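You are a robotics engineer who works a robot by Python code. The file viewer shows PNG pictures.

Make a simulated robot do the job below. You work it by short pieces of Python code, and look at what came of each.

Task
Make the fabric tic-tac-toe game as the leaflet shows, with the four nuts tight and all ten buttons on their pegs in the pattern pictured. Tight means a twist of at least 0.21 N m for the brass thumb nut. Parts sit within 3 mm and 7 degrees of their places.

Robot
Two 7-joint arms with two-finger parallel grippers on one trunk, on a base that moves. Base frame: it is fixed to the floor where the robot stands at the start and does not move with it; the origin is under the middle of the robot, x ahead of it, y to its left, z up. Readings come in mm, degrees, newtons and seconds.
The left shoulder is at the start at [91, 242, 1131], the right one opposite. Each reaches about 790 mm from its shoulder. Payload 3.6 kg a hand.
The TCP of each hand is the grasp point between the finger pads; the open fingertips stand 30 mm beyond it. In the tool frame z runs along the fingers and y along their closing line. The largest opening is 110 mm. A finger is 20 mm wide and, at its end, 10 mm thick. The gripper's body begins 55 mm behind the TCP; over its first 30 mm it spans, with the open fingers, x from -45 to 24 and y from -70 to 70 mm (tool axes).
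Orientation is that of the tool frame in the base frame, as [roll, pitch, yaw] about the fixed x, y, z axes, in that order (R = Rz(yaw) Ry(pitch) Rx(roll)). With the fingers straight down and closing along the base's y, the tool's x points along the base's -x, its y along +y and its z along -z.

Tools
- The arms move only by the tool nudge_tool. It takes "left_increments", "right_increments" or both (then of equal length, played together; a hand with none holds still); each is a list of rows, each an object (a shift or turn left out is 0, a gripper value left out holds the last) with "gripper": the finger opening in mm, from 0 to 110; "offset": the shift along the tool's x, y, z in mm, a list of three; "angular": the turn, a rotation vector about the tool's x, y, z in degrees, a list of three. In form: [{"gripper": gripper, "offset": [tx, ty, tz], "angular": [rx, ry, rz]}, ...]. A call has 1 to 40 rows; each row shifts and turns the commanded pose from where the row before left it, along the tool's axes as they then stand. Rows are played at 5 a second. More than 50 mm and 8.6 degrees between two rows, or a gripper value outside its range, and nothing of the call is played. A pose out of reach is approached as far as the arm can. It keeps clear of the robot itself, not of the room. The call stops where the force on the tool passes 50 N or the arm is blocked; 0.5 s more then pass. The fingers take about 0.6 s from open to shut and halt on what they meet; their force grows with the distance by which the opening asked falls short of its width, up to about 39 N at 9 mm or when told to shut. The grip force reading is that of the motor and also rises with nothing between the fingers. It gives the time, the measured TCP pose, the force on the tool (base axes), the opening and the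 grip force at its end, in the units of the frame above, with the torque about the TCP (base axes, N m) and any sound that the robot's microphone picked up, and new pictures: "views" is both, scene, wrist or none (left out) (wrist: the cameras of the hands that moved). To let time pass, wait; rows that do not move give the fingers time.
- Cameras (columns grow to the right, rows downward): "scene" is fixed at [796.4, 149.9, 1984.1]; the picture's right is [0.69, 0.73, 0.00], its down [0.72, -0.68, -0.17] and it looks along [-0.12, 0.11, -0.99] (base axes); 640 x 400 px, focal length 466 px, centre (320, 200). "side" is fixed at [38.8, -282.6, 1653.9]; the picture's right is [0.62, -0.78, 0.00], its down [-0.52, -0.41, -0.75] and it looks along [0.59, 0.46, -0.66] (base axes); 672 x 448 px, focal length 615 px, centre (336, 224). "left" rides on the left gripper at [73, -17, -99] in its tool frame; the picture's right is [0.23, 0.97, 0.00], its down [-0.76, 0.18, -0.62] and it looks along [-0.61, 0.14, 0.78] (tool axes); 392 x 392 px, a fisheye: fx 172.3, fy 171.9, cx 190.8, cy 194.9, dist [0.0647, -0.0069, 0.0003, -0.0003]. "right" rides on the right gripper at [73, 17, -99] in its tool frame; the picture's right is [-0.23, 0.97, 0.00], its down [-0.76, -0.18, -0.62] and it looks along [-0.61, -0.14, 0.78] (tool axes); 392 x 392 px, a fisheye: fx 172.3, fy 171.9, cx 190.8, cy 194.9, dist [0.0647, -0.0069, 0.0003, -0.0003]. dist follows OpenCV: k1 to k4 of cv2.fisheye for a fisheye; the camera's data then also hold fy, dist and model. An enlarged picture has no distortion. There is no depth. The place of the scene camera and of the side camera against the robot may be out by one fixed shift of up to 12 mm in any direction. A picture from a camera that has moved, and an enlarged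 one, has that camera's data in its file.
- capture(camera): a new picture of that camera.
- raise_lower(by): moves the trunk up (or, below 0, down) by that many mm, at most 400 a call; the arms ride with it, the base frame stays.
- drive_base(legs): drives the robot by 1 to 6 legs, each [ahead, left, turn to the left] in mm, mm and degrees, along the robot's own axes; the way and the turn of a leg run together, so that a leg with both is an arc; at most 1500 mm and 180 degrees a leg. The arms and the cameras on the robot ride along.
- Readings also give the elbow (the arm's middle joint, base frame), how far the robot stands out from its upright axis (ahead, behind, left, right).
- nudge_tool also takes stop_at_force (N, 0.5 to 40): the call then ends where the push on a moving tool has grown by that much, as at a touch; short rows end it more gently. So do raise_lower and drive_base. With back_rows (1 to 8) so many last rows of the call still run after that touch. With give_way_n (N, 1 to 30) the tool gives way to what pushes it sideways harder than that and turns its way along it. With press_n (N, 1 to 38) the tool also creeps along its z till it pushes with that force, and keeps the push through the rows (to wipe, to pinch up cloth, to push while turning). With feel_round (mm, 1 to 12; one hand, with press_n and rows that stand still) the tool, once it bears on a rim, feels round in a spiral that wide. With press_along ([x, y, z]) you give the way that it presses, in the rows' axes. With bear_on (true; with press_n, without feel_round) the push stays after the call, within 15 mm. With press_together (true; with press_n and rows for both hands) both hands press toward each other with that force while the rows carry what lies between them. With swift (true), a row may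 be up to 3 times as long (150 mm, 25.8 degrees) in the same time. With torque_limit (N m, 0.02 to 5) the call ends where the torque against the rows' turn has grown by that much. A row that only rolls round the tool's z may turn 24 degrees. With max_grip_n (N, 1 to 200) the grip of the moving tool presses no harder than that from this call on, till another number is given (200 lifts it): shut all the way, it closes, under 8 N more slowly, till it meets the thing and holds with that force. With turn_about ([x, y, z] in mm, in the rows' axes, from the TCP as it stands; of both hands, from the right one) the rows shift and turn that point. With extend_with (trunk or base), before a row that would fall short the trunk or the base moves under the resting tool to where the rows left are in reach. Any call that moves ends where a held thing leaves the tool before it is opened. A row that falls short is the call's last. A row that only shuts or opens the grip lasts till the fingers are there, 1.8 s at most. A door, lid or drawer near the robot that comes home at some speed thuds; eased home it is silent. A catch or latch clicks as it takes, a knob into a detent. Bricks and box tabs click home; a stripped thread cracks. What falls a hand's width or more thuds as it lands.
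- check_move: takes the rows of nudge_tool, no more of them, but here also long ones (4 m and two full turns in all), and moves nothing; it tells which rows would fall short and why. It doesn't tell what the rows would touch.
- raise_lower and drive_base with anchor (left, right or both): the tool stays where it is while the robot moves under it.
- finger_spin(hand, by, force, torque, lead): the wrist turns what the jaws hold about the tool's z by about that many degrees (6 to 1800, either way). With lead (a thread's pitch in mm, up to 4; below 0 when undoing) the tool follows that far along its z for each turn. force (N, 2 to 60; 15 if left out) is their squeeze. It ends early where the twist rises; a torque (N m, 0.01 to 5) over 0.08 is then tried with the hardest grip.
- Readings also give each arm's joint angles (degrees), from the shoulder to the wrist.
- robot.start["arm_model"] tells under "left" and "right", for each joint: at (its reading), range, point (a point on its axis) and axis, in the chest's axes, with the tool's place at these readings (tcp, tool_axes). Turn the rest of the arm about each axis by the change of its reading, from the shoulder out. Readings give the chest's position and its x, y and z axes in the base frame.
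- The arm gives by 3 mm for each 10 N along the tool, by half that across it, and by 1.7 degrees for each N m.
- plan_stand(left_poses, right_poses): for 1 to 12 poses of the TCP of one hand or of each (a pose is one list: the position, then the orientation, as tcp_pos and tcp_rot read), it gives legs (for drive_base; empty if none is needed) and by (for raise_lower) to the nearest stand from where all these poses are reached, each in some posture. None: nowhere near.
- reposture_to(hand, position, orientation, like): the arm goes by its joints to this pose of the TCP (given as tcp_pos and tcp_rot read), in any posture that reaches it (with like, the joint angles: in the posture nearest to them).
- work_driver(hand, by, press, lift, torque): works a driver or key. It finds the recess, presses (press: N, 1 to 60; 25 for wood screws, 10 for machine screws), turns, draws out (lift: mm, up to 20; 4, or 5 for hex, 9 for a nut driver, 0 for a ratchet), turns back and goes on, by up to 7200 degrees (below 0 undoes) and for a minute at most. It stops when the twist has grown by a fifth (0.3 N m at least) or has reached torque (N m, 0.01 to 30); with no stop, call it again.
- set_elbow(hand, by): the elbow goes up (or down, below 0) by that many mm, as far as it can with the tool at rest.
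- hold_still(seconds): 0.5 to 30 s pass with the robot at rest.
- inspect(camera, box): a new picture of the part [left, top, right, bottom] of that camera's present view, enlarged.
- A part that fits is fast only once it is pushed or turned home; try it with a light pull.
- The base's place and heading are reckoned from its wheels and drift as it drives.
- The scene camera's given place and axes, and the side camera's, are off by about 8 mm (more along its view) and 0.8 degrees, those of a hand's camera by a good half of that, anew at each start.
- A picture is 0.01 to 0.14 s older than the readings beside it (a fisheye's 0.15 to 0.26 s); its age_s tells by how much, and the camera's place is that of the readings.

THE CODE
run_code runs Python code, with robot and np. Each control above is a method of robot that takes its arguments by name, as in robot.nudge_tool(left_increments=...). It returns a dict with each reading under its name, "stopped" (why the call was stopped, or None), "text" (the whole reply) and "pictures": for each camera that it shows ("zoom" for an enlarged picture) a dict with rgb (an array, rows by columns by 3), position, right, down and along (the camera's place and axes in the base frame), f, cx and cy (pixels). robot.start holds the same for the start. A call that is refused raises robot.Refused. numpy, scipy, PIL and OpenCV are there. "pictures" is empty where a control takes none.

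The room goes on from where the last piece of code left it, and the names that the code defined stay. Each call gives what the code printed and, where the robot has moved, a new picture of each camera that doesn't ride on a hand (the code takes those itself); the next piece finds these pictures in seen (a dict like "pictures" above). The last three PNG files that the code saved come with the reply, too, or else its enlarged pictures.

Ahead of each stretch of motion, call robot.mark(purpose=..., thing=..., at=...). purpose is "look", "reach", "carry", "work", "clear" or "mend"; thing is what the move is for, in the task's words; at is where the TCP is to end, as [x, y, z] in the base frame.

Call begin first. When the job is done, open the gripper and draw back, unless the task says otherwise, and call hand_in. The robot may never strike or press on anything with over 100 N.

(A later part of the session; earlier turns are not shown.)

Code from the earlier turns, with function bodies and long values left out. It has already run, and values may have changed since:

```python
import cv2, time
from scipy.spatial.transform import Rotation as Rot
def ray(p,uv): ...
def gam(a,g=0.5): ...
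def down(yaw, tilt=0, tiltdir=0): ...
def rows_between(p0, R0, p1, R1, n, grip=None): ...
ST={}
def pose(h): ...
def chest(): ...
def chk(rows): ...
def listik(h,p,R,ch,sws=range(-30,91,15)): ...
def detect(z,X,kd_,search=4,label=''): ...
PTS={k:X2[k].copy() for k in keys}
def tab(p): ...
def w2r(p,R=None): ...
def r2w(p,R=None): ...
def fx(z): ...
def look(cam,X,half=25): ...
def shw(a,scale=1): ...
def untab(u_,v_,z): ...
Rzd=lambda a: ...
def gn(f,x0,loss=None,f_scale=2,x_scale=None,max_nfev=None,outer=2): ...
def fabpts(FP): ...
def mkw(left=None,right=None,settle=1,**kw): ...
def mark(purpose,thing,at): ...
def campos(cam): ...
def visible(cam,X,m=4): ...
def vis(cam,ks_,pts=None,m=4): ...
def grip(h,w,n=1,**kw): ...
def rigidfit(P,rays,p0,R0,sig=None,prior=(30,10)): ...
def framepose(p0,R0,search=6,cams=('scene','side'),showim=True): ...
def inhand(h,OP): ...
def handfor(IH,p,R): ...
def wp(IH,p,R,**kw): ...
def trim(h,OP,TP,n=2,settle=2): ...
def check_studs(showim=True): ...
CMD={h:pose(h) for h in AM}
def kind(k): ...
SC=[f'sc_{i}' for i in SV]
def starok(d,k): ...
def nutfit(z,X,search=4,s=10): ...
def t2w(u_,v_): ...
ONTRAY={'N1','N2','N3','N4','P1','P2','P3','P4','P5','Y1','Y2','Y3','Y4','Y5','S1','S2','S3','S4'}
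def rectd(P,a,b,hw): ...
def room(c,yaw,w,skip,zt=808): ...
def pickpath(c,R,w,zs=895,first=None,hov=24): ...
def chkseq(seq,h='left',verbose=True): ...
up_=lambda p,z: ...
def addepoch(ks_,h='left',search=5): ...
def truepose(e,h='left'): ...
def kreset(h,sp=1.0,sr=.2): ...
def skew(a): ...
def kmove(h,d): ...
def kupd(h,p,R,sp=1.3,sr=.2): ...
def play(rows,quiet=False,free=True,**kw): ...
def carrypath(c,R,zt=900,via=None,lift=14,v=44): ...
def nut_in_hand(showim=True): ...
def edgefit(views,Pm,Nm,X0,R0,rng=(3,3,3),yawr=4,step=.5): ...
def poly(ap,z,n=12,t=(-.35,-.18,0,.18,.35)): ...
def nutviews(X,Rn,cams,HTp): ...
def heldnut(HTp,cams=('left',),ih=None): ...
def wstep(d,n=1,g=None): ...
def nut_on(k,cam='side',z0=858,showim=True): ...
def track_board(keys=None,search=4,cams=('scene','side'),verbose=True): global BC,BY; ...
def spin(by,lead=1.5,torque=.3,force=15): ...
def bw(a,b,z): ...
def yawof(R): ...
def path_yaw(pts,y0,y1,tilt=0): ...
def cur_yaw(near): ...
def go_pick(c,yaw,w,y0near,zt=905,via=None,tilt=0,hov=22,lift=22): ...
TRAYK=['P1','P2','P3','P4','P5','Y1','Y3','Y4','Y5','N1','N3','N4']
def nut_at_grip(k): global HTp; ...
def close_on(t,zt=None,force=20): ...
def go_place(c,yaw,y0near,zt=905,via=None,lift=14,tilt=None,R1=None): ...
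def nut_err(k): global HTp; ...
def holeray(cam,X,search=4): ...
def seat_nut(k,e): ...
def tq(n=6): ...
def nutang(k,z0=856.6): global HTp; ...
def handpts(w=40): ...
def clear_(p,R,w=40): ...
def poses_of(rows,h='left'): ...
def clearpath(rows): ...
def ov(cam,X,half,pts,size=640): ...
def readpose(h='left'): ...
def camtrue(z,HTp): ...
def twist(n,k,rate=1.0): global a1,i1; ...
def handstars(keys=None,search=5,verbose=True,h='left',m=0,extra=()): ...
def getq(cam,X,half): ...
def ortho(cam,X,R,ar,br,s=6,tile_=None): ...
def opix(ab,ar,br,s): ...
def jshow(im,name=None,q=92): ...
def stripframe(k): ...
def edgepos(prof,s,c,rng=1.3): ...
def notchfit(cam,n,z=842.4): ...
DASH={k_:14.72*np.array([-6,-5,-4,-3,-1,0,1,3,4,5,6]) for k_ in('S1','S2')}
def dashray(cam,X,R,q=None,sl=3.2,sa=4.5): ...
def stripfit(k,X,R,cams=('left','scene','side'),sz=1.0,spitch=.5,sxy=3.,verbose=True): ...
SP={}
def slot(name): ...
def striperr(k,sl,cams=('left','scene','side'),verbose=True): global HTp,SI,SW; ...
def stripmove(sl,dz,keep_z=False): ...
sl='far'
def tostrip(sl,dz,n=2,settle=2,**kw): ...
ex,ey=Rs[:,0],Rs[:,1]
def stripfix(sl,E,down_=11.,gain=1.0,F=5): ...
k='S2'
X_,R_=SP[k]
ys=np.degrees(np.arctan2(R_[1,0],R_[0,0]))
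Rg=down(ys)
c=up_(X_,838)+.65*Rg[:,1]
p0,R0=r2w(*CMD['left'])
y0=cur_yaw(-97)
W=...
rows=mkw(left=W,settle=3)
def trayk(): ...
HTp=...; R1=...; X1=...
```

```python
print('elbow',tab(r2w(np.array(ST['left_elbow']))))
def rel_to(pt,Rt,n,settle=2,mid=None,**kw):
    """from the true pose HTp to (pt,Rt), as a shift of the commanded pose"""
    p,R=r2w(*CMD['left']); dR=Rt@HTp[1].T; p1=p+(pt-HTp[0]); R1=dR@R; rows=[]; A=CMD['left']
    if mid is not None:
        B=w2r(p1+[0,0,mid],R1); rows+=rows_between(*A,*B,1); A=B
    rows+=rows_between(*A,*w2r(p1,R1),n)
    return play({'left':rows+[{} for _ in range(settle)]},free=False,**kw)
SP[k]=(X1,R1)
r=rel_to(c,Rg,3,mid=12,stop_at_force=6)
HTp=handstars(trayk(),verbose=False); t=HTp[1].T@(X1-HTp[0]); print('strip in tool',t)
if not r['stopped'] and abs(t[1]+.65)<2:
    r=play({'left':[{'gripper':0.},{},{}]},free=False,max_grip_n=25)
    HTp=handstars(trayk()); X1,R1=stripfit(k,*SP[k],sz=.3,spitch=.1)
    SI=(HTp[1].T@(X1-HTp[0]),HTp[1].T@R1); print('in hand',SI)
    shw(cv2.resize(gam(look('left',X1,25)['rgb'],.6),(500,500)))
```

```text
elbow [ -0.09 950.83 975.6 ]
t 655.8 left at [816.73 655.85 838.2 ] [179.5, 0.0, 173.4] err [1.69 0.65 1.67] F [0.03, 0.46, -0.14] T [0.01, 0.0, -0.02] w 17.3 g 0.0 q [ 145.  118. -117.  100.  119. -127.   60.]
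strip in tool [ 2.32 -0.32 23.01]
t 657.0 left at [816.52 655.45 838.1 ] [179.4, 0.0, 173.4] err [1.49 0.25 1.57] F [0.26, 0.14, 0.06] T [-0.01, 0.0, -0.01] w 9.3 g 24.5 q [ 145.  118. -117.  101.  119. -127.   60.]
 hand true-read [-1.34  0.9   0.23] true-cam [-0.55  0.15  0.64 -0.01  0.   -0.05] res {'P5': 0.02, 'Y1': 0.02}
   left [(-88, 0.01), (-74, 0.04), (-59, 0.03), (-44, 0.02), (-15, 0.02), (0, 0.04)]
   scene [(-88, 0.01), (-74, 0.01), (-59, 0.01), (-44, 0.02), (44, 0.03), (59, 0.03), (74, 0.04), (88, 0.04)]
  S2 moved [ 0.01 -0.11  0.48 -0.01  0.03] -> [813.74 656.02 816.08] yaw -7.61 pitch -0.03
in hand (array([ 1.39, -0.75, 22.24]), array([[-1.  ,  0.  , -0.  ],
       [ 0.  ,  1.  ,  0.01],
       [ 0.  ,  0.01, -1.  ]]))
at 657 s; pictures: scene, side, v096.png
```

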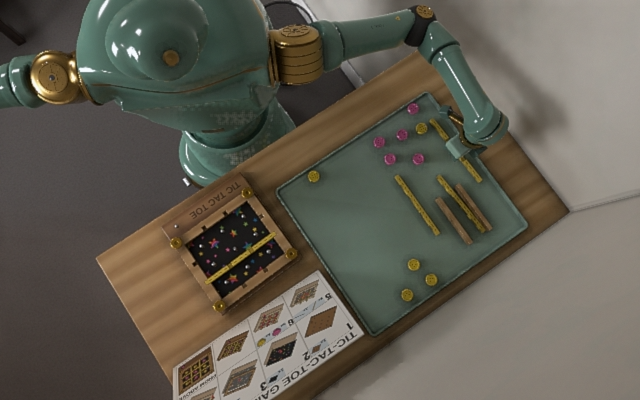

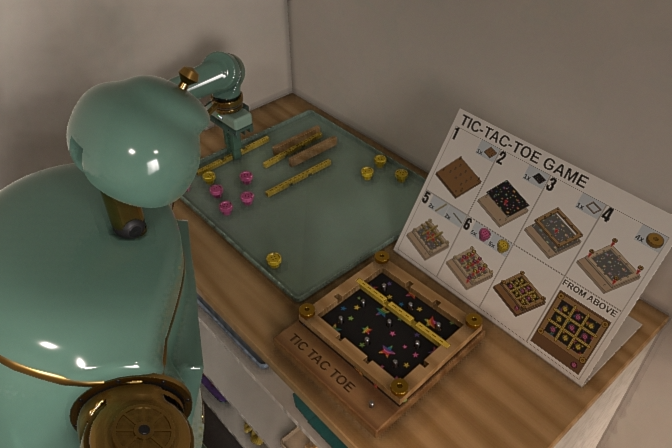

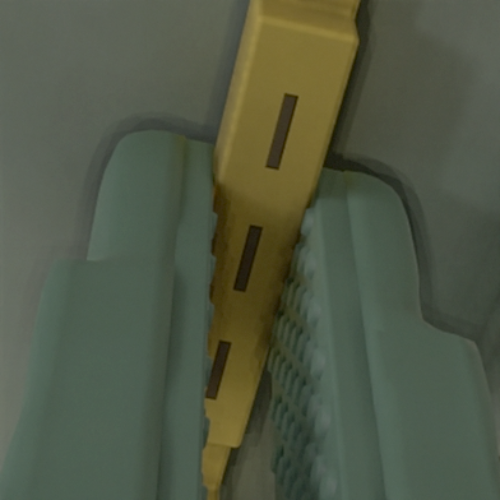

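```python
def noroll(SI):
    x=SI[1][:,0]; z=np.array([0,0,-1.]); z=z-x*(x@z); z/=np.linalg.norm(z); return SI[0],np.c_[x,np.cross(z,x),z]
SI=noroll(SI); ONTRAY.discard('S2'); kupd('left',*w2r(*HTp),sp=1.5)
sl='near'; Xs,Rs=slot(sl); pt,Rt=handfor(SI,Xs+[0,0,11+2.5],Rs@Rzd(180)); p0,R0=r2w(*CMD['left']); print(yawof(Rt))
W=[dict(p=p0+[0,0,18],v=12,r=0),dict(p=up_(p0,900),R=Rzd(-2)@R0,v=26,r=30),dict(p=untab(290,620,910),R=Rzd(-45)@R0,r=150),dict(p=up_(pt,906),R=Rt,r=14),dict(p=pt,v=8)]
rows=mkw(left=W,settle=3); clearpath(rows); mark('carry','long strip',pt-[0,0,13.5])
if chk(rows):
    r=play(rows); E=striperr(k,sl)
    cc=robot.capture(camera='left')['pictures']['left']; shw(cv2.resize(gam(cc['rgb'],.6),(700,700)))
```

```text
-97.45422042404977
 clearance wall/leaflet/left wall [219.  89.  81.] at rows [ 9 13  1] of 26
26 rows: every row is in reach
t 662.3 left at [587.63  68.89 878.3 ] [179.8, 0.1, 83.9] err [ 1.21 -2.87  0.16] F [-0.02, -0.07, 0.1] T [-0.02, -0.03, -0.01] w 9.3 g 24.7 q [ 118.   16. -104.  105.  126.  -92.   53.]
 hand true-read [-0.7   0.04 -0.31] true-cam [ 0.73 -0.09 -0.3  -0.   -0.07 -0.11] res {'sc_2': 0.07, 'sc_3': 0.02, 'sc_5': 0.04, 'sc_6': 0.01, 'sc_10': 0.07, 'sc_20': 0.06, 'sc_21': 0.01}
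   left [(-88, 0.04), (-74, 0.02), (-59, 0.01), (-44, 0.03), (-15, 0.02), (0, 0.1)]
   scene [(74, 0.13), (88, 0.13)]
   side [(-88, 0.06), (15, 0.05), (44, 0.05), (59, 0.05), (74, 0.06), (88, 0.07)]
  S2 moved [-0.08 -0.    0.02  0.04 -0.05] -> [586.39  70.35 855.76] yaw -97.13 pitch 0.11
 ends (along, across, underside over frame): + [-2.82 -0.49  2.17]  - [-2.82 -1.29  2.56]
at 662 s; pictures: scene, side, v097.png
```

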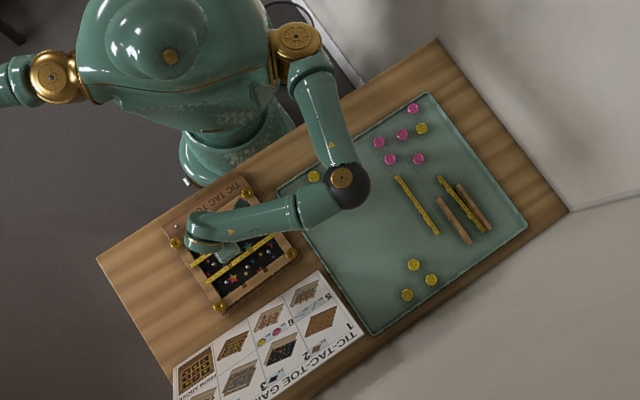

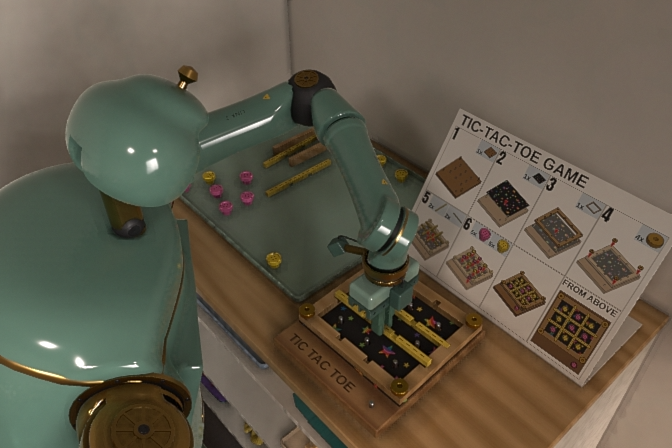

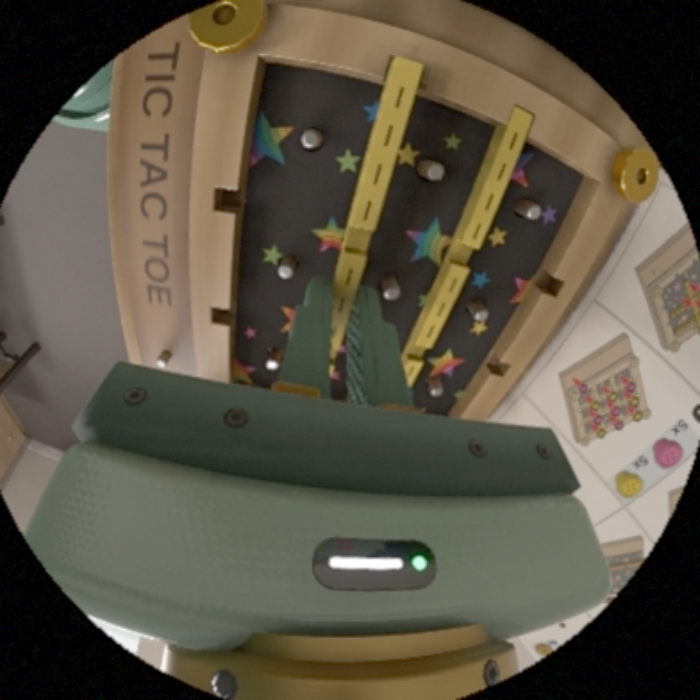

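```python
E2=E.copy(); E2[:,0]+=.6; E2[:,1]+=.2
E=stripfix(sl,E2,14.0)
```

```text
t 665.1 left at [586.42  73.61 865.8 ] [179.9, 0.4, 83.3] err None F [-1.3, -3.4, 0.1] T [-0.05, 0.03, 0.03] w 9.3 g 25.3 q [ 116.   17. -105.  106.  124.  -91.   53.]
  >> stopped in row 11 (left hand): the force on the tool changed by as much as was asked; the commanded pose now lies on the row's line, as far along as the tool got
 F [-1.16, -4.19, -0.61] [-0.23, 0.06, 0.08]
 ends (along, across, underside over frame): + [ 0.75 -0.48 -9.95]  - [  0.75   0.01 -10.  ]
at 666 s; pictures: scene, side, 2565_zoom.png, 2566_zoom.png, 2567_zoom.png
```

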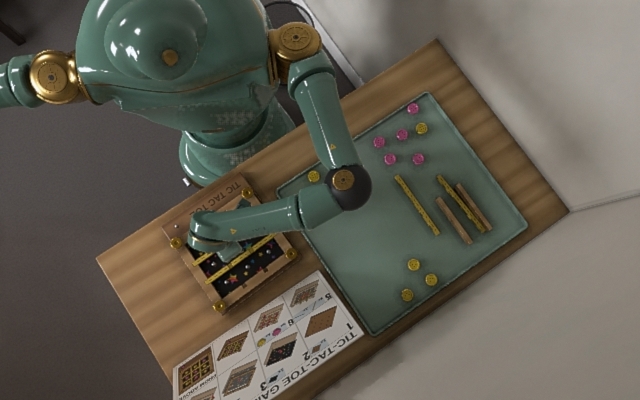

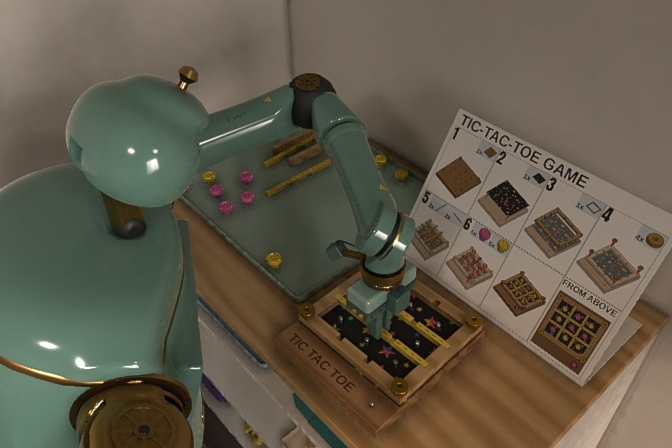

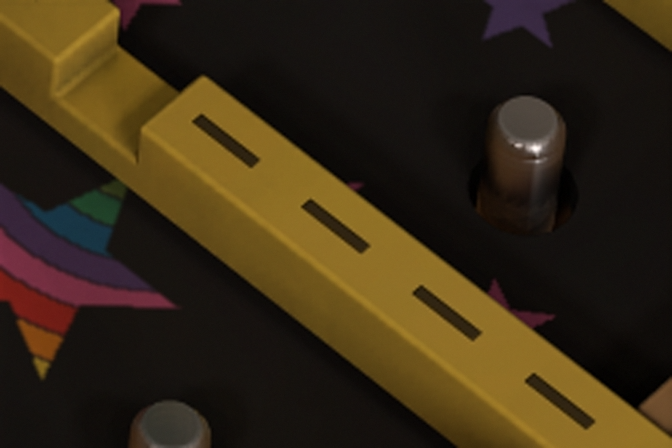

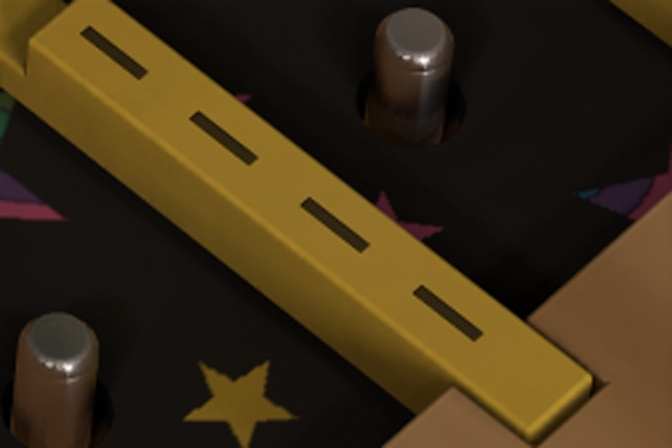

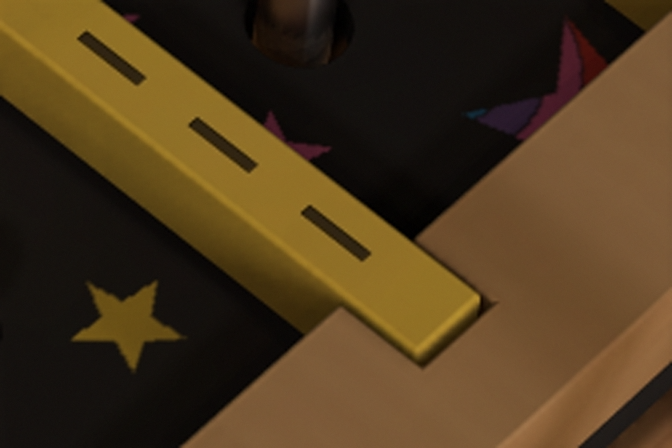

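```python
Xs,Rs=slot(sl); ex,ey=Rs[:,0],Rs[:,1]
r=play({'left':wstep(-1.4*ex+.2*ey,1)+[{}]+wstep([0,0,-2.4],2)+[{},{}]},free=False)
E=striperr(k,sl,verbose=False)
track_board()
```

```text
t 666.9 left at [585.89  72.12 865.2 ] [179.9, 0.3, 83.5] err [-0.15 -0.13  1.8 ] F [0.6, 0.22, 0.96] T [-0.08, 0.01, 0.07] w 9.3 g 25.0 q [ 116.   17. -105.  106.  124.  -91.   53.]
 ends (along, across, underside over frame): + [  0.62  -0.28 -10.36]  - [  0.62   0.17 -10.96]
 board [612.19  70.56] -7.35 moved [4.48 7.37] -1.18 n 9 res 0.06
at 667 s; pictures: scene, side, 2609_zoom.png, 2610_zoom.png, 2611_zoom.png
```

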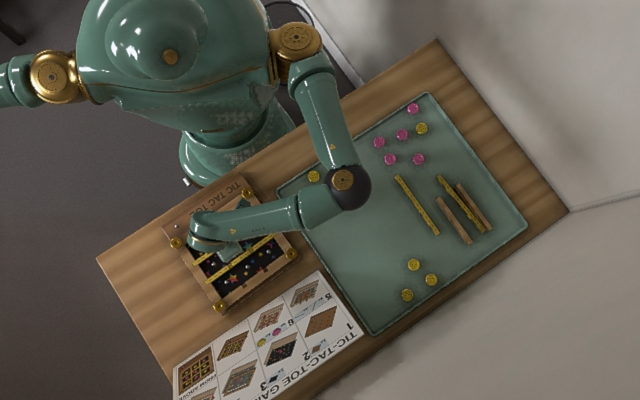

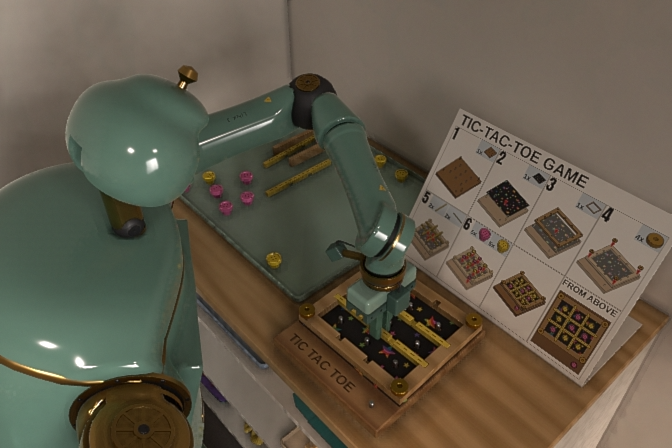

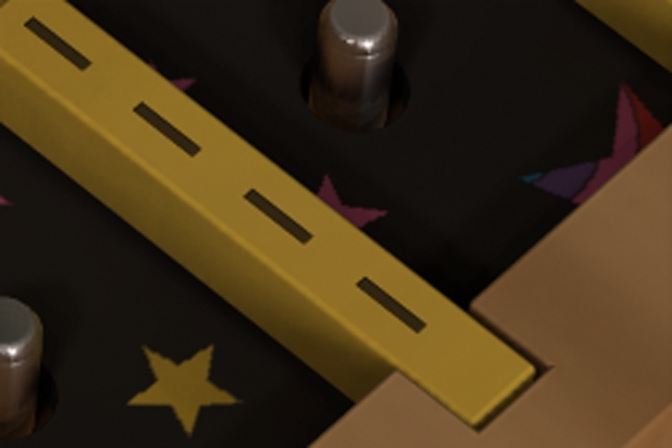

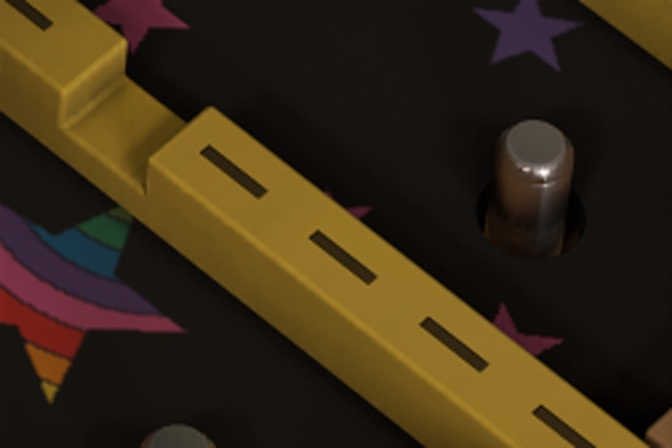

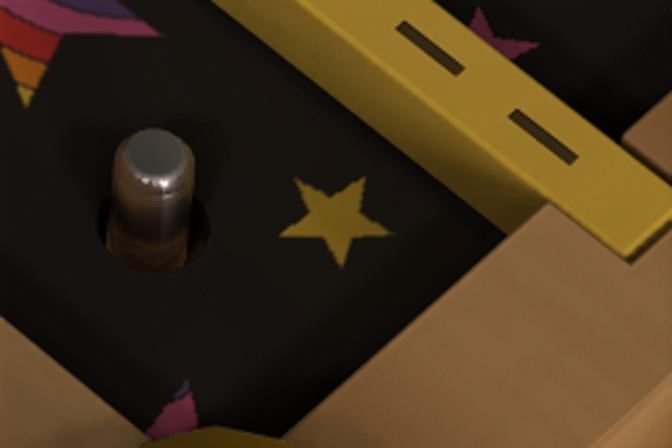

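```python
r=play({'left':wstep(-.7*ex+[0,0,.3],1)+[{}]+wstep([0,0,-1.3],1)+[{},{}]},free=False)
E=striperr(k,sl,verbose=False)
```

```text
t 668.0 left at [586.08  71.62 864.9 ] [180.0, 0.3, 83.5] err [0.13 0.07 2.5 ] F [0.27, 0.57, 3.65] T [-0.08, 0.0, -0.01] w 9.3 g 25.3 q [ 116.   17. -105.  105.  124.  -91.   53.]
 ends (along, across, underside over frame): + [  0.18  -0.57 -10.86]  - [  0.18   0.11 -10.95]
at 668 s; pictures: scene, side, 2642_zoom.png, 2643_zoom.png, 2644_zoom.png
```

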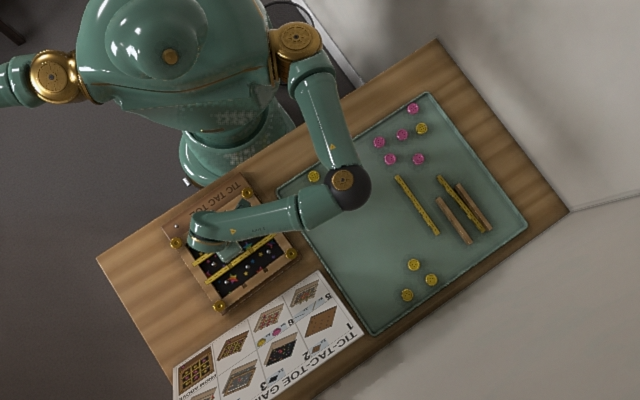

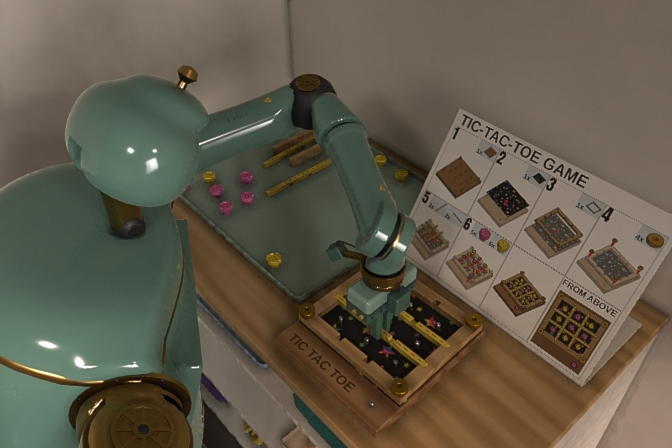

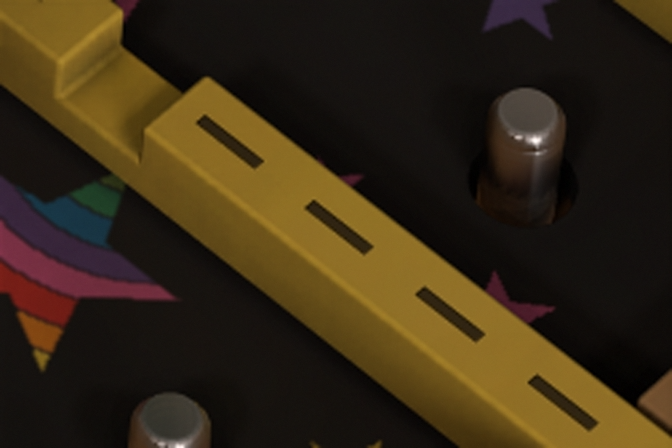

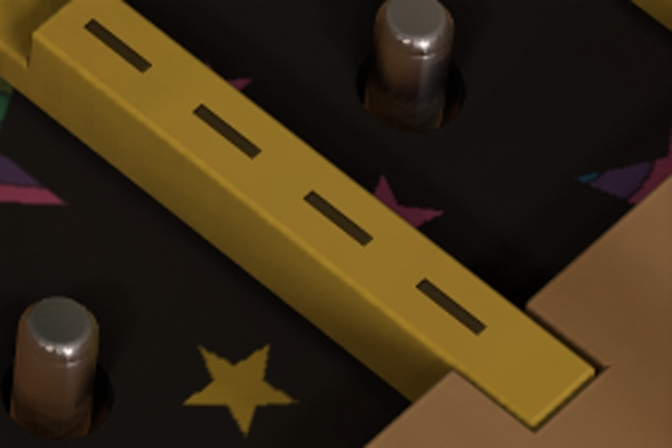

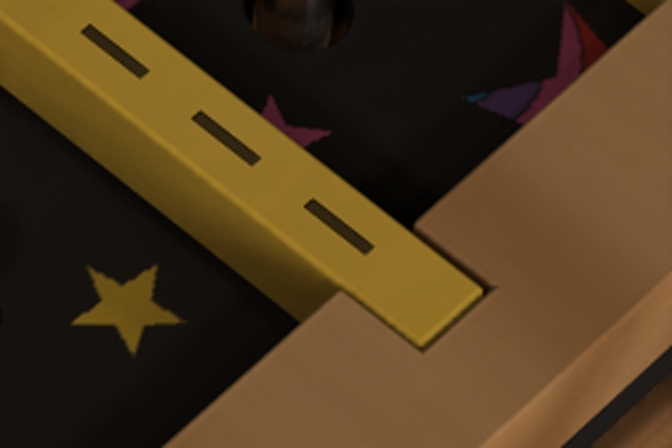

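```python
LONG={'S2':SW}
def release(thing,w=17.):
    p0,R0=r2w(*CMD['left']); mark('clear',thing,p0+[0,0,25])
    return play({'left':wstep([0,0,1.0],1)+[{'gripper':float(w)}]},free=False)
r=release('long strip'); kupd('left',*w2r(*HTp),sp=3.)
k='S3'; X_,R_=SP[k]; ys=np.degrees(np.arctan2(R_[1,0],R_[0,0]))
Rg=down(ys-180); c=up_(X_,838)+.7*Rg[:,1]; p0,R0=r2w(*CMD['left']); y0=cur_yaw(-97)
W=path_yaw([dict(p=p0+[0,0,20],f=0.0,v=14,r=0),dict(p=up_(p0,908),f=.04,r=22),dict(p=untab(295,520,910),f=.55,r=150),dict(p=up_(c,898),f=.98,r=30),dict(p=up_(c,853),f=1,v=16,r=0)],y0,ys-180)
rows=mkw(left=W,settle=3); clearpath(rows)
mark('reach','short strip',c)
if chk(rows):
    r=play(rows); HTp=handstars(trayk())
    print(HTp[0]-c,yawof(HTp[1])-ys)
    X1,R1=stripfit(k,*SP[k],sz=.3,spitch=.05)
    cc=robot.capture(camera='left')['pictures']['left']; shw(cv2.resize(gam(cc['rgb'],.6),(700,700)))
```

```text
t 668.7 left at [585.48  71.43 863.3 ] [179.6, -0.1, 83.3] err [-0.47 -0.13 -0.1 ] F [0.0, 1.1, -0.2] T [-0.04, 0.01, -0.05] w 17.2 g 0.2 q [ 116.   16. -105.  105.  124.  -91.   53.]
 clearance wall/leaflet/left wall [139.  71. 252.] at rows [19 10 19] of 22
22 rows: every row is in reach
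t 673.2 left at [843.89 480.71 855.8 ] [-179.7, -0.1, -8.5] err [-1.29  2.13  2.8 ] F [-0.18, -0.11, -0.43] T [-0.01, -0.02, -0.01] w 17.2 g 0.1 q [  99.   91.  -88.  106.  121. -104. -104.]
 hand true-read [ 0.32 -0.07  0.34] true-cam [-0.32  0.07 -0.34  0.    0.    0.  ] res {}
[-0.94  2.08 18.14] 180.1603818017996
   left [(-52, 0.55), (-39, 0.49), (-26, 0.43), (-13, 0.37), (0, 0.31), (13, 0.26), (26, 0.2), (39, 0.2), (52, 0.19), (65, 0.21), (78, 0.29)]
   scene [(-78, 0.78), (-65, 0.81), (-52, 0.84), (-39, 0.87), (39, 1.03), (52, 1.06), (65, 1.08), (78, 1.11)]
   side [(-78, 0.52), (-65, 0.54), (-52, 0.56), (-39, 0.59), (-26, 0.6), (-13, 0.62), (39, 0.71), (52, 0.74), (65, 0.77), (78, 0.78)]
  S3 moved [ 0.24  1.08 -0.42  0.15  0.1 ] -> [845.51 480.33 815.23] yaw -9.57 pitch -0.11
at 673 s; pictures: scene, side, v098.png
```

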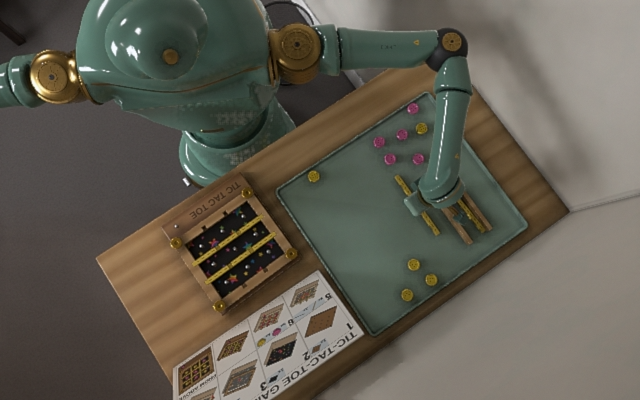

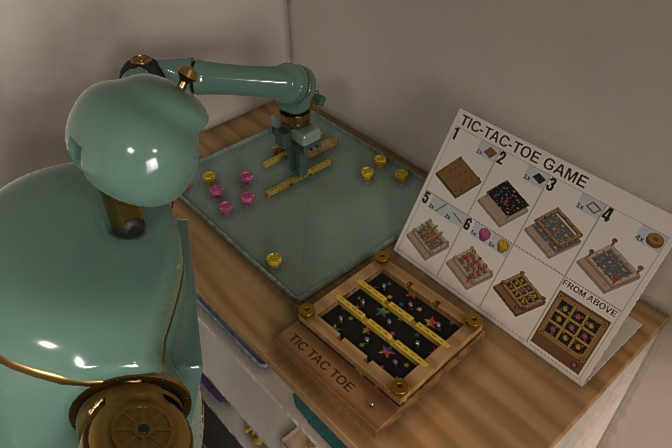

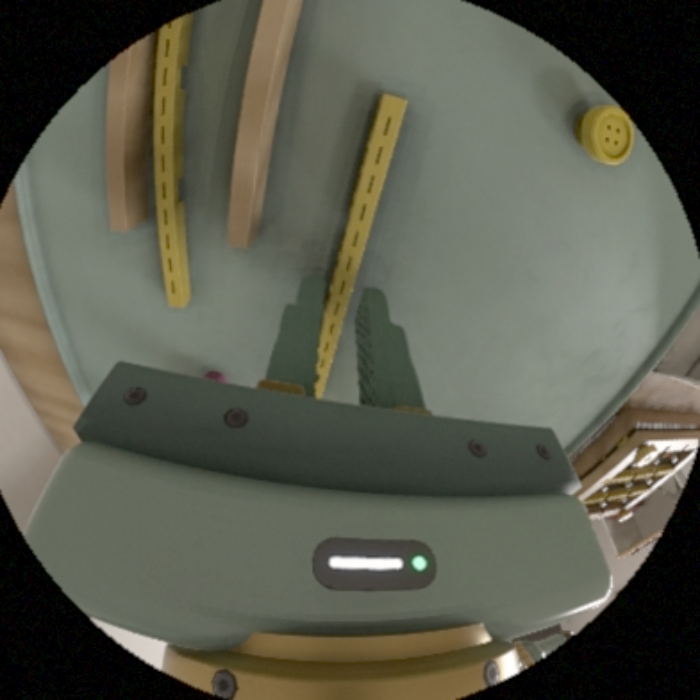

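```python
def incone(P,a=60):
    qq=campos('left'); d=P-qq['position']; return d@qq['along']/np.linalg.norm(d)>np.cos(np.radians(a))
def handstars(keys=None,search=5,verbose=True,h='left',m=0,extra=(),strips=(),nd=99):
    keys=vis(h,SC if keys is None else keys,m=m)+list(extra); p,R=readpose(h); P=[];rays=[]; pr=r2w(*pose(h))[0]; used=[]
    for k in keys:
        d=detect(look(h,PTS[k],20),PTS[k],kind(k),search,k)
        if (kind(k)=='star' and starok(d,k)) or (kind(k)=='btn' and abs(d['r']-4.25)<.2) or kind(k) in('nut','peg'): P.append(PTS[k]); rays.append(ray(fx(d['z']),d['uv'])); used.append(k)
    for k,(X,Rs) in strips:
        for o_ in DASH[k]:
            Q=X+Rs[:,0]*o_
            if not(incone(Q,56) and visible(h,Q,-2)): continue
            rr=dashray(h,Q,Rs,q=fx(look(h,Q,16)),sl=4.5,sa=5.5)
            if rr is not None: P.append(Q); rays.append(rr); used.append(f'{k}:{o_:.0f}')
    def f(x):
        Rr=Rot.from_rotvec(np.radians(x[3:])).as_matrix()
        return np.r_[np.concatenate([np.cross(X-(p+x[:3]+Rr@(o-p)),Rr@dd)/.1 for X,(o,dd) in zip(P,rays)]+[np.zeros(0)]),(x[:3]-(pr-p)/2)/1.2,x[3:]/.12]
    s=gn(f,np.zeros(6),loss='soft_l1'); e=np.linalg.norm(s.fun[:-6].reshape(-1,3),axis=1)*.1
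    if verbose or len(P)<3 or np.median(e)>.12: print(' hand true-read',(p+s.x[:3]-pr).round(2),'rot',s.x[3:].round(2),'n',len(P),'res med/max',(np.median(e).round(2),e.max().round(2),used[e.argmax()]) if len(e) else None)
    return p+s.x[:3],Rot.from_rotvec(np.radians(s.x[3:])).as_matrix()@R
for k_ in('S3','S4'): SP[k_]=stripfit(k_,*SP[k_],cams=('scene','side'),sz=.3,spitch=.05)
HTp=handstars(trayk(),strips=[(a,SP[a]) for a in('S3','S4')]); X1,R1=SP[k]; print(HTp[0]-c,yawof(HTp[1])-ys)
```

```text
scene [(-78, 0.03), (-65, 0.02), (-52, 0.01), (-39, 0.01), (39, 0.01), (52, 0.01), (65, 0.03), (78, 0.02)]
   side [(-78, 0.02), (-65, 0.01), (-52, 0.0), (-39, 0.02), (-26, 0.0), (-13, 0.01), (39, 0.01), (52, 0.01), (65, 0.02), (78, 0.02)]
  S3 moved [ 0.   -0.    0.04  0.01  0.  ] -> [845.27 479.25 815.69] yaw -9.71 pitch -0.01
   scene [(65, 0.01), (78, 0.01)]
   side [(-78, 0.02), (-65, 0.01), (-52, 0.01), (-39, 0.01)]
  S4 moved [-0.04 -0.03  0.08  0.01  0.  ] -> [920.15 562.91 815.75] yaw -5.95 pitch -0.02
 hand true-read [-0.25 -1.49 -0.15] rot [ 0.03 -0.01  0.01] n 19 res med/max (np.float64(0.04), np.float64(0.06), 'S4:-78')
[-1.5   0.66 17.65] 180.17155035369825
at 673 s; pictures: 2733_zoom.png, 2734_zoom.png, 2735_zoom.png
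```

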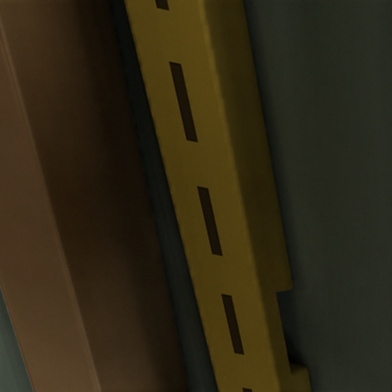

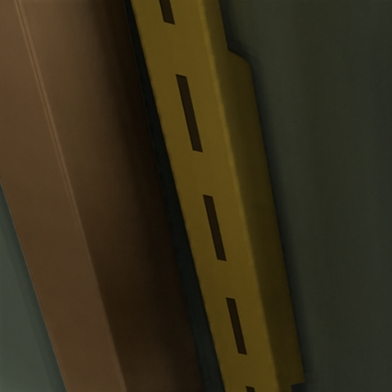

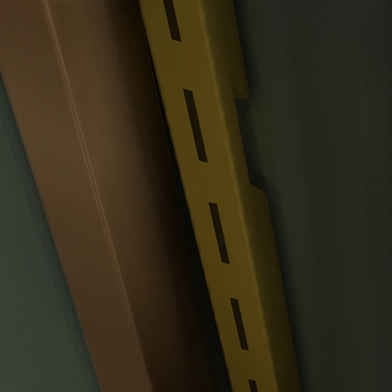

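```python
cc_=c+np.r_[(HTp[0]-c)[:2]*.5,0]
r=rel_to(cc_,Rg,3,stop_at_force=6)
HTp=handstars(trayk(),strips=[(a,SP[a]) for a in('S3','S4')],verbose=False); t=HTp[1].T@(X1-HTp[0]); print('strip in tool',t)
if not r['stopped'] and abs(t[1]+.7)<2:
    r=play({'left':[{'gripper':0.},{},{}]},free=False,max_grip_n=25)
    HTp=handstars(trayk(),strips=[('S4',SP['S4'])]); X1,R1=stripfit(k,*SP[k],sz=.3,spitch=.1)
    SI=noroll((HTp[1].T@(X1-HTp[0]),HTp[1].T@R1)); print('in hand',SI)
    ONTRAY.discard('S3'); kupd('left',*w2r(*HTp),sp=1.5)
    sl='right'; Xs,Rs=slot(sl); pt,Rt=handfor(SI,Xs+[0,0,11+2.5],Rs); p0,R0=r2w(*CMD['left']); print(yawof(Rt))
    W=[dict(p=p0+[0,0,18],v=12,r=0),dict(p=up_(p0,900),v=26,r=30),dict(p=untab(245,520,910),R=Rzd(1)@R0,r=150),dict(p=up_(pt,906),R=Rt,r=14),dict(p=pt,v=8)]
    rows=mkw(left=W,settle=3); clearpath(rows); mark('carry','short strip',pt-[0,0,13.5])
    if chk(rows):
        r=play(rows); E=striperr(k,sl)
        cc=robot.capture(camera='left')['pictures']['left']; shw(cv2.resize(gam(cc['rgb'],.6),(700,700)))
```

```text
t 674.5 left at [844.86 479.1  838.  ] [-179.7, -0.1, -8.5] err [-0.09 -0.26  0.75] F [-0.08, -0.03, -0.41] T [0.0, -0.02, 0.0] w 17.2 g 0.0 q [  97.   90.  -89.  106.  118. -100. -106.]
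strip in tool [ 1.14  0.06 21.57]
t 675.7 left at [845.17 479.39 838.3 ] [180.0, 0.2, -8.4] err [0.21 0.04 1.05] F [-0.01, 0.11, 0.03] T [0.01, 0.01, 0.05] w 9.2 g 23.8 q [  97.   90.  -89.  105.  119. -100. -107.]
 hand true-read [-1.1  -0.19 -0.85] rot [-0.02 -0.01  0.05] n 8 res med/max (np.float64(0.02), np.float64(0.04), 'S4:-65')
   left [(0, 0.12), (13, 0.08), (26, 0.03), (39, 0.01), (52, 0.01), (65, 0.04), (78, 0.02)]
   scene [(-78, 0.05), (-65, 0.06), (-52, 0.06), (39, 0.04), (52, 0.04), (65, 0.04), (78, 0.04)]
   side [(-78, 0.03), (-65, 0.01), (-52, 0.0), (-39, 0.01), (-26, 0.01), (-13, 0.08), (26, 0.06), (39, 0.02), (52, 0.01), (65, 0.02), (78, 0.04)]
  S3 moved [-0.29  0.97  0.08  0.22 -0.04] -> [844.98 480.22 815.78] yaw -9.5 pitch 0.03
in hand (array([ 0.8 , -1.16, 21.68]), array([[ 1.,  0., -0.],
       [ 0., -1., -0.],
       [-0.,  0., -1.]]))
172.73959894568753
 clearance wall/leaflet/left wall [139.  91. 250.] at rows [ 2 10  2] of 23
23 rows: every row is in reach
t 680.4 left at [608.83  36.59 878.  ] [-179.9, 0.0, -6.2] err [ 0.98 -1.38  0.42] F [0.66, 0.11, -0.2] T [-0.04, 0.01, -0.03] w 9.2 g 24.8 q [ 108.   14.  -93.   94.  126. -106.  -37.]
 hand true-read [ 0.32 -2.13 -0.01] rot [-0.   -0.09 -0.1 ] n 7 res med/max (np.float64(0.03), np.float64(0.11), 'sc_10')
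   left [(0, 0.12), (13, 0.05), (26, 0.05), (39, 0.05), (52, 0.03), (65, 0.07), (78, 0.05)]
   side [(-78, 0.05), (-65, 0.06), (-52, 0.07), (-39, 0.09), (-26, 0.08), (-13, 0.12)]
  S3 moved [-0.11 -0.08  0.01  0.12  0.01] -> [610.03  35.46 856.33] yaw -7.34 pitch 0.29
 ends (along, across, underside over frame): + [ 1.79 -3.34  3.38]  - [ 1.79 -3.39  2.48]
at 680 s; pictures: scene, side, v099.png
```

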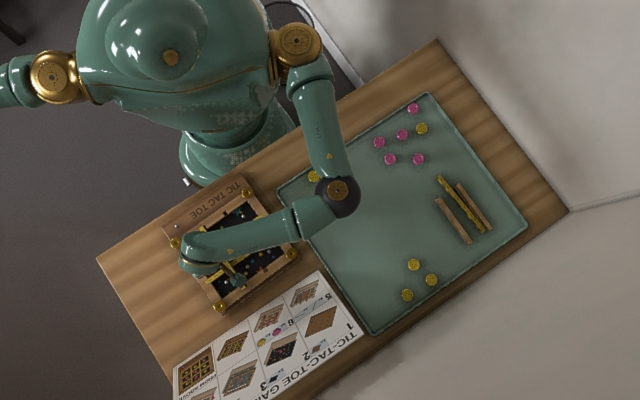

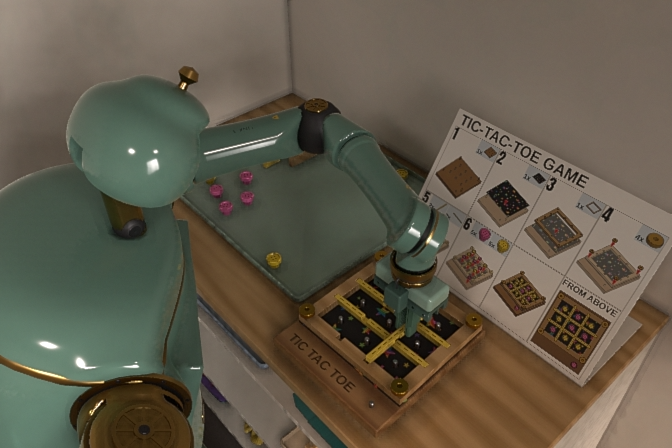

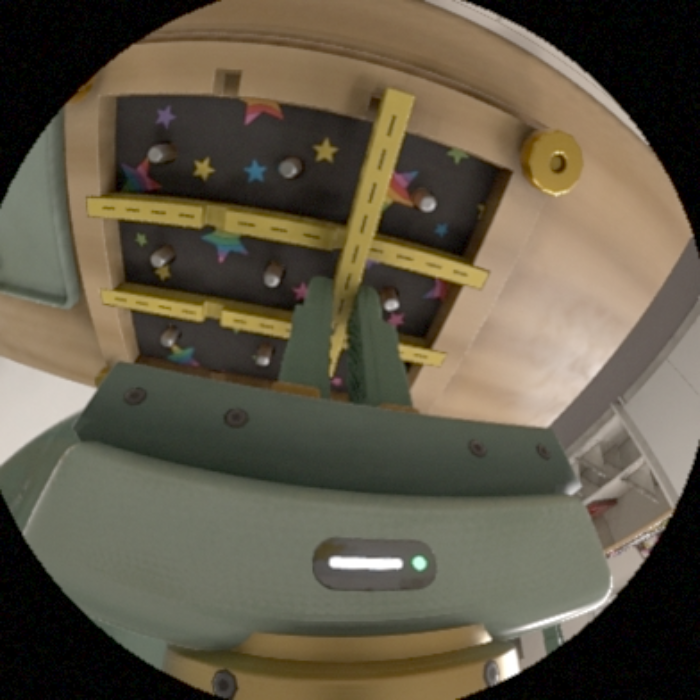

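```python
E2=E.copy(); E2[:,0]-=.3; E2[:,1]+=.8
E=stripfix(sl,E2,14.5)
```

```text
t 682.3 left at [606.91  40.72 874.6 ] [-179.9, 0.1, -6.2] err None F [1.0, 0.1, 0.8] T [0.01, 0.03, 0.03] w 9.2 g 24.8 q [ 108.   14.  -93.   95.  126. -106.  -36.]
  >> stopped in row 7 (left hand): the force on the tool changed by as much as was asked; the commanded pose now lies on the row's line, as far along as the tool got
 F [0.35, -0.13, 0.51] [-0.01, 0.03, -0.02]
 ends (along, across, underside over frame): + [-0.75  0.66 -0.73]  - [-0.75  0.29 -0.11]
at 683 s; pictures: scene, side, 2863_zoom.png, 2864_zoom.png, 2865_zoom.png
```

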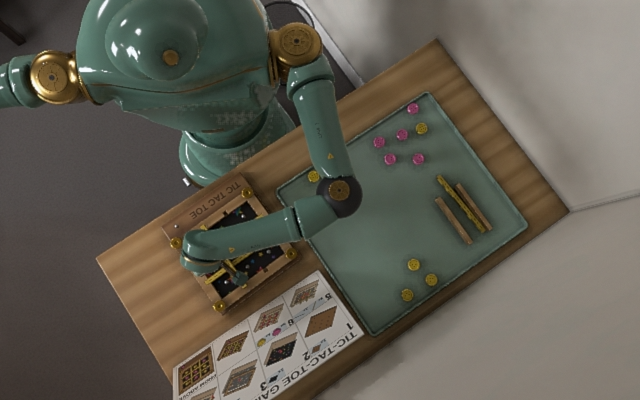

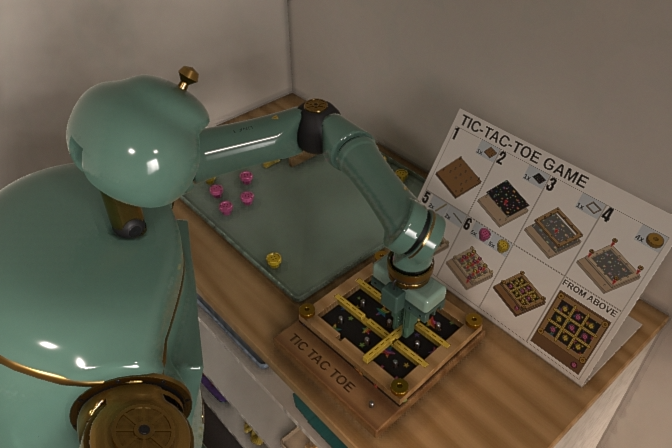

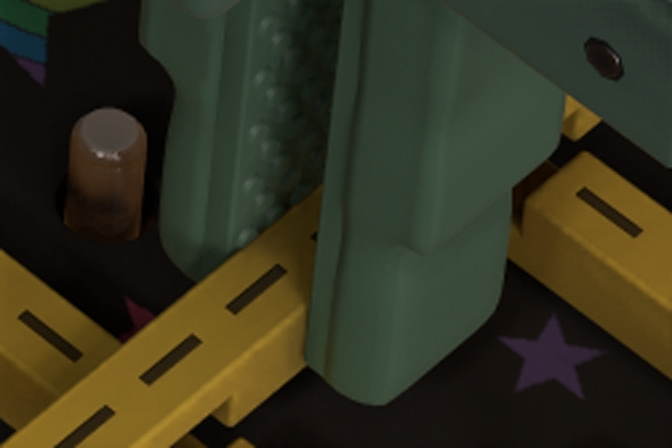

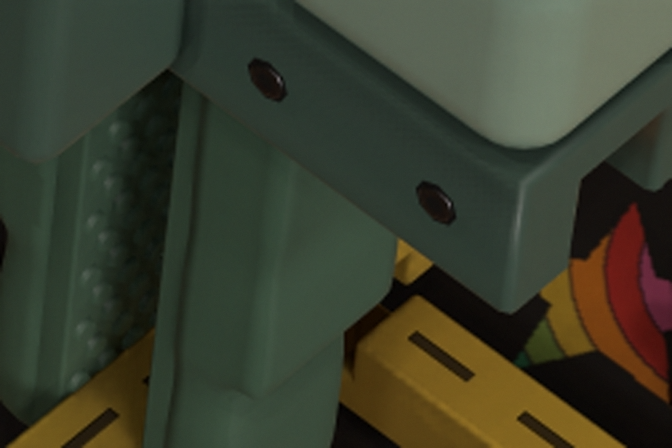

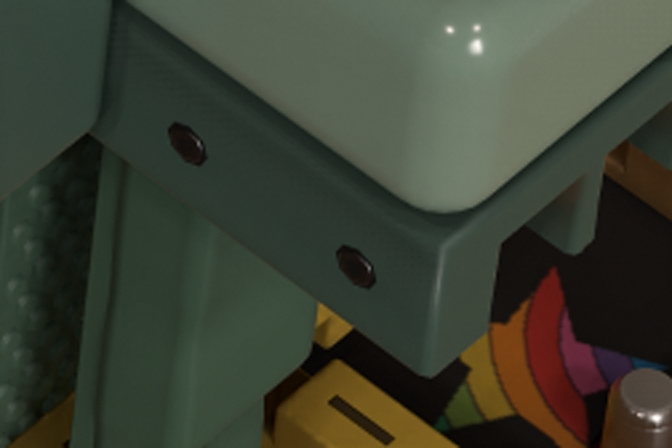

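```python
E=stripfix(sl,E,11.8)
```

```text
t 685.1 left at [609.58  39.07 863.4 ] [-179.8, -0.3, -6.4] err [ 2.   -1.05  0.6 ] F [0.1, -1.5, 1.8] T [-0.05, -0.21, -0.03] w 9.2 g 24.6 q [ 107.   14.  -94.   95.  124. -105.  -37.]
 F [0.65, -0.48, 2.26] [-0.02, -0.2, 0.01]
 hand true-read [-1.72 -0.09  0.51] rot [-0.02 -0.2  -0.06] n 8 res med/max (np.float64(0.16), np.float64(1.95), 'sc_20')
 ends (along, across, underside over frame): + [  0.32   0.45 -10.61]  - [  0.32   0.66 -10.75]
at 686 s; pictures: scene, side, 2895_zoom.png, 2896_zoom.png, 2897_zoom.png
```

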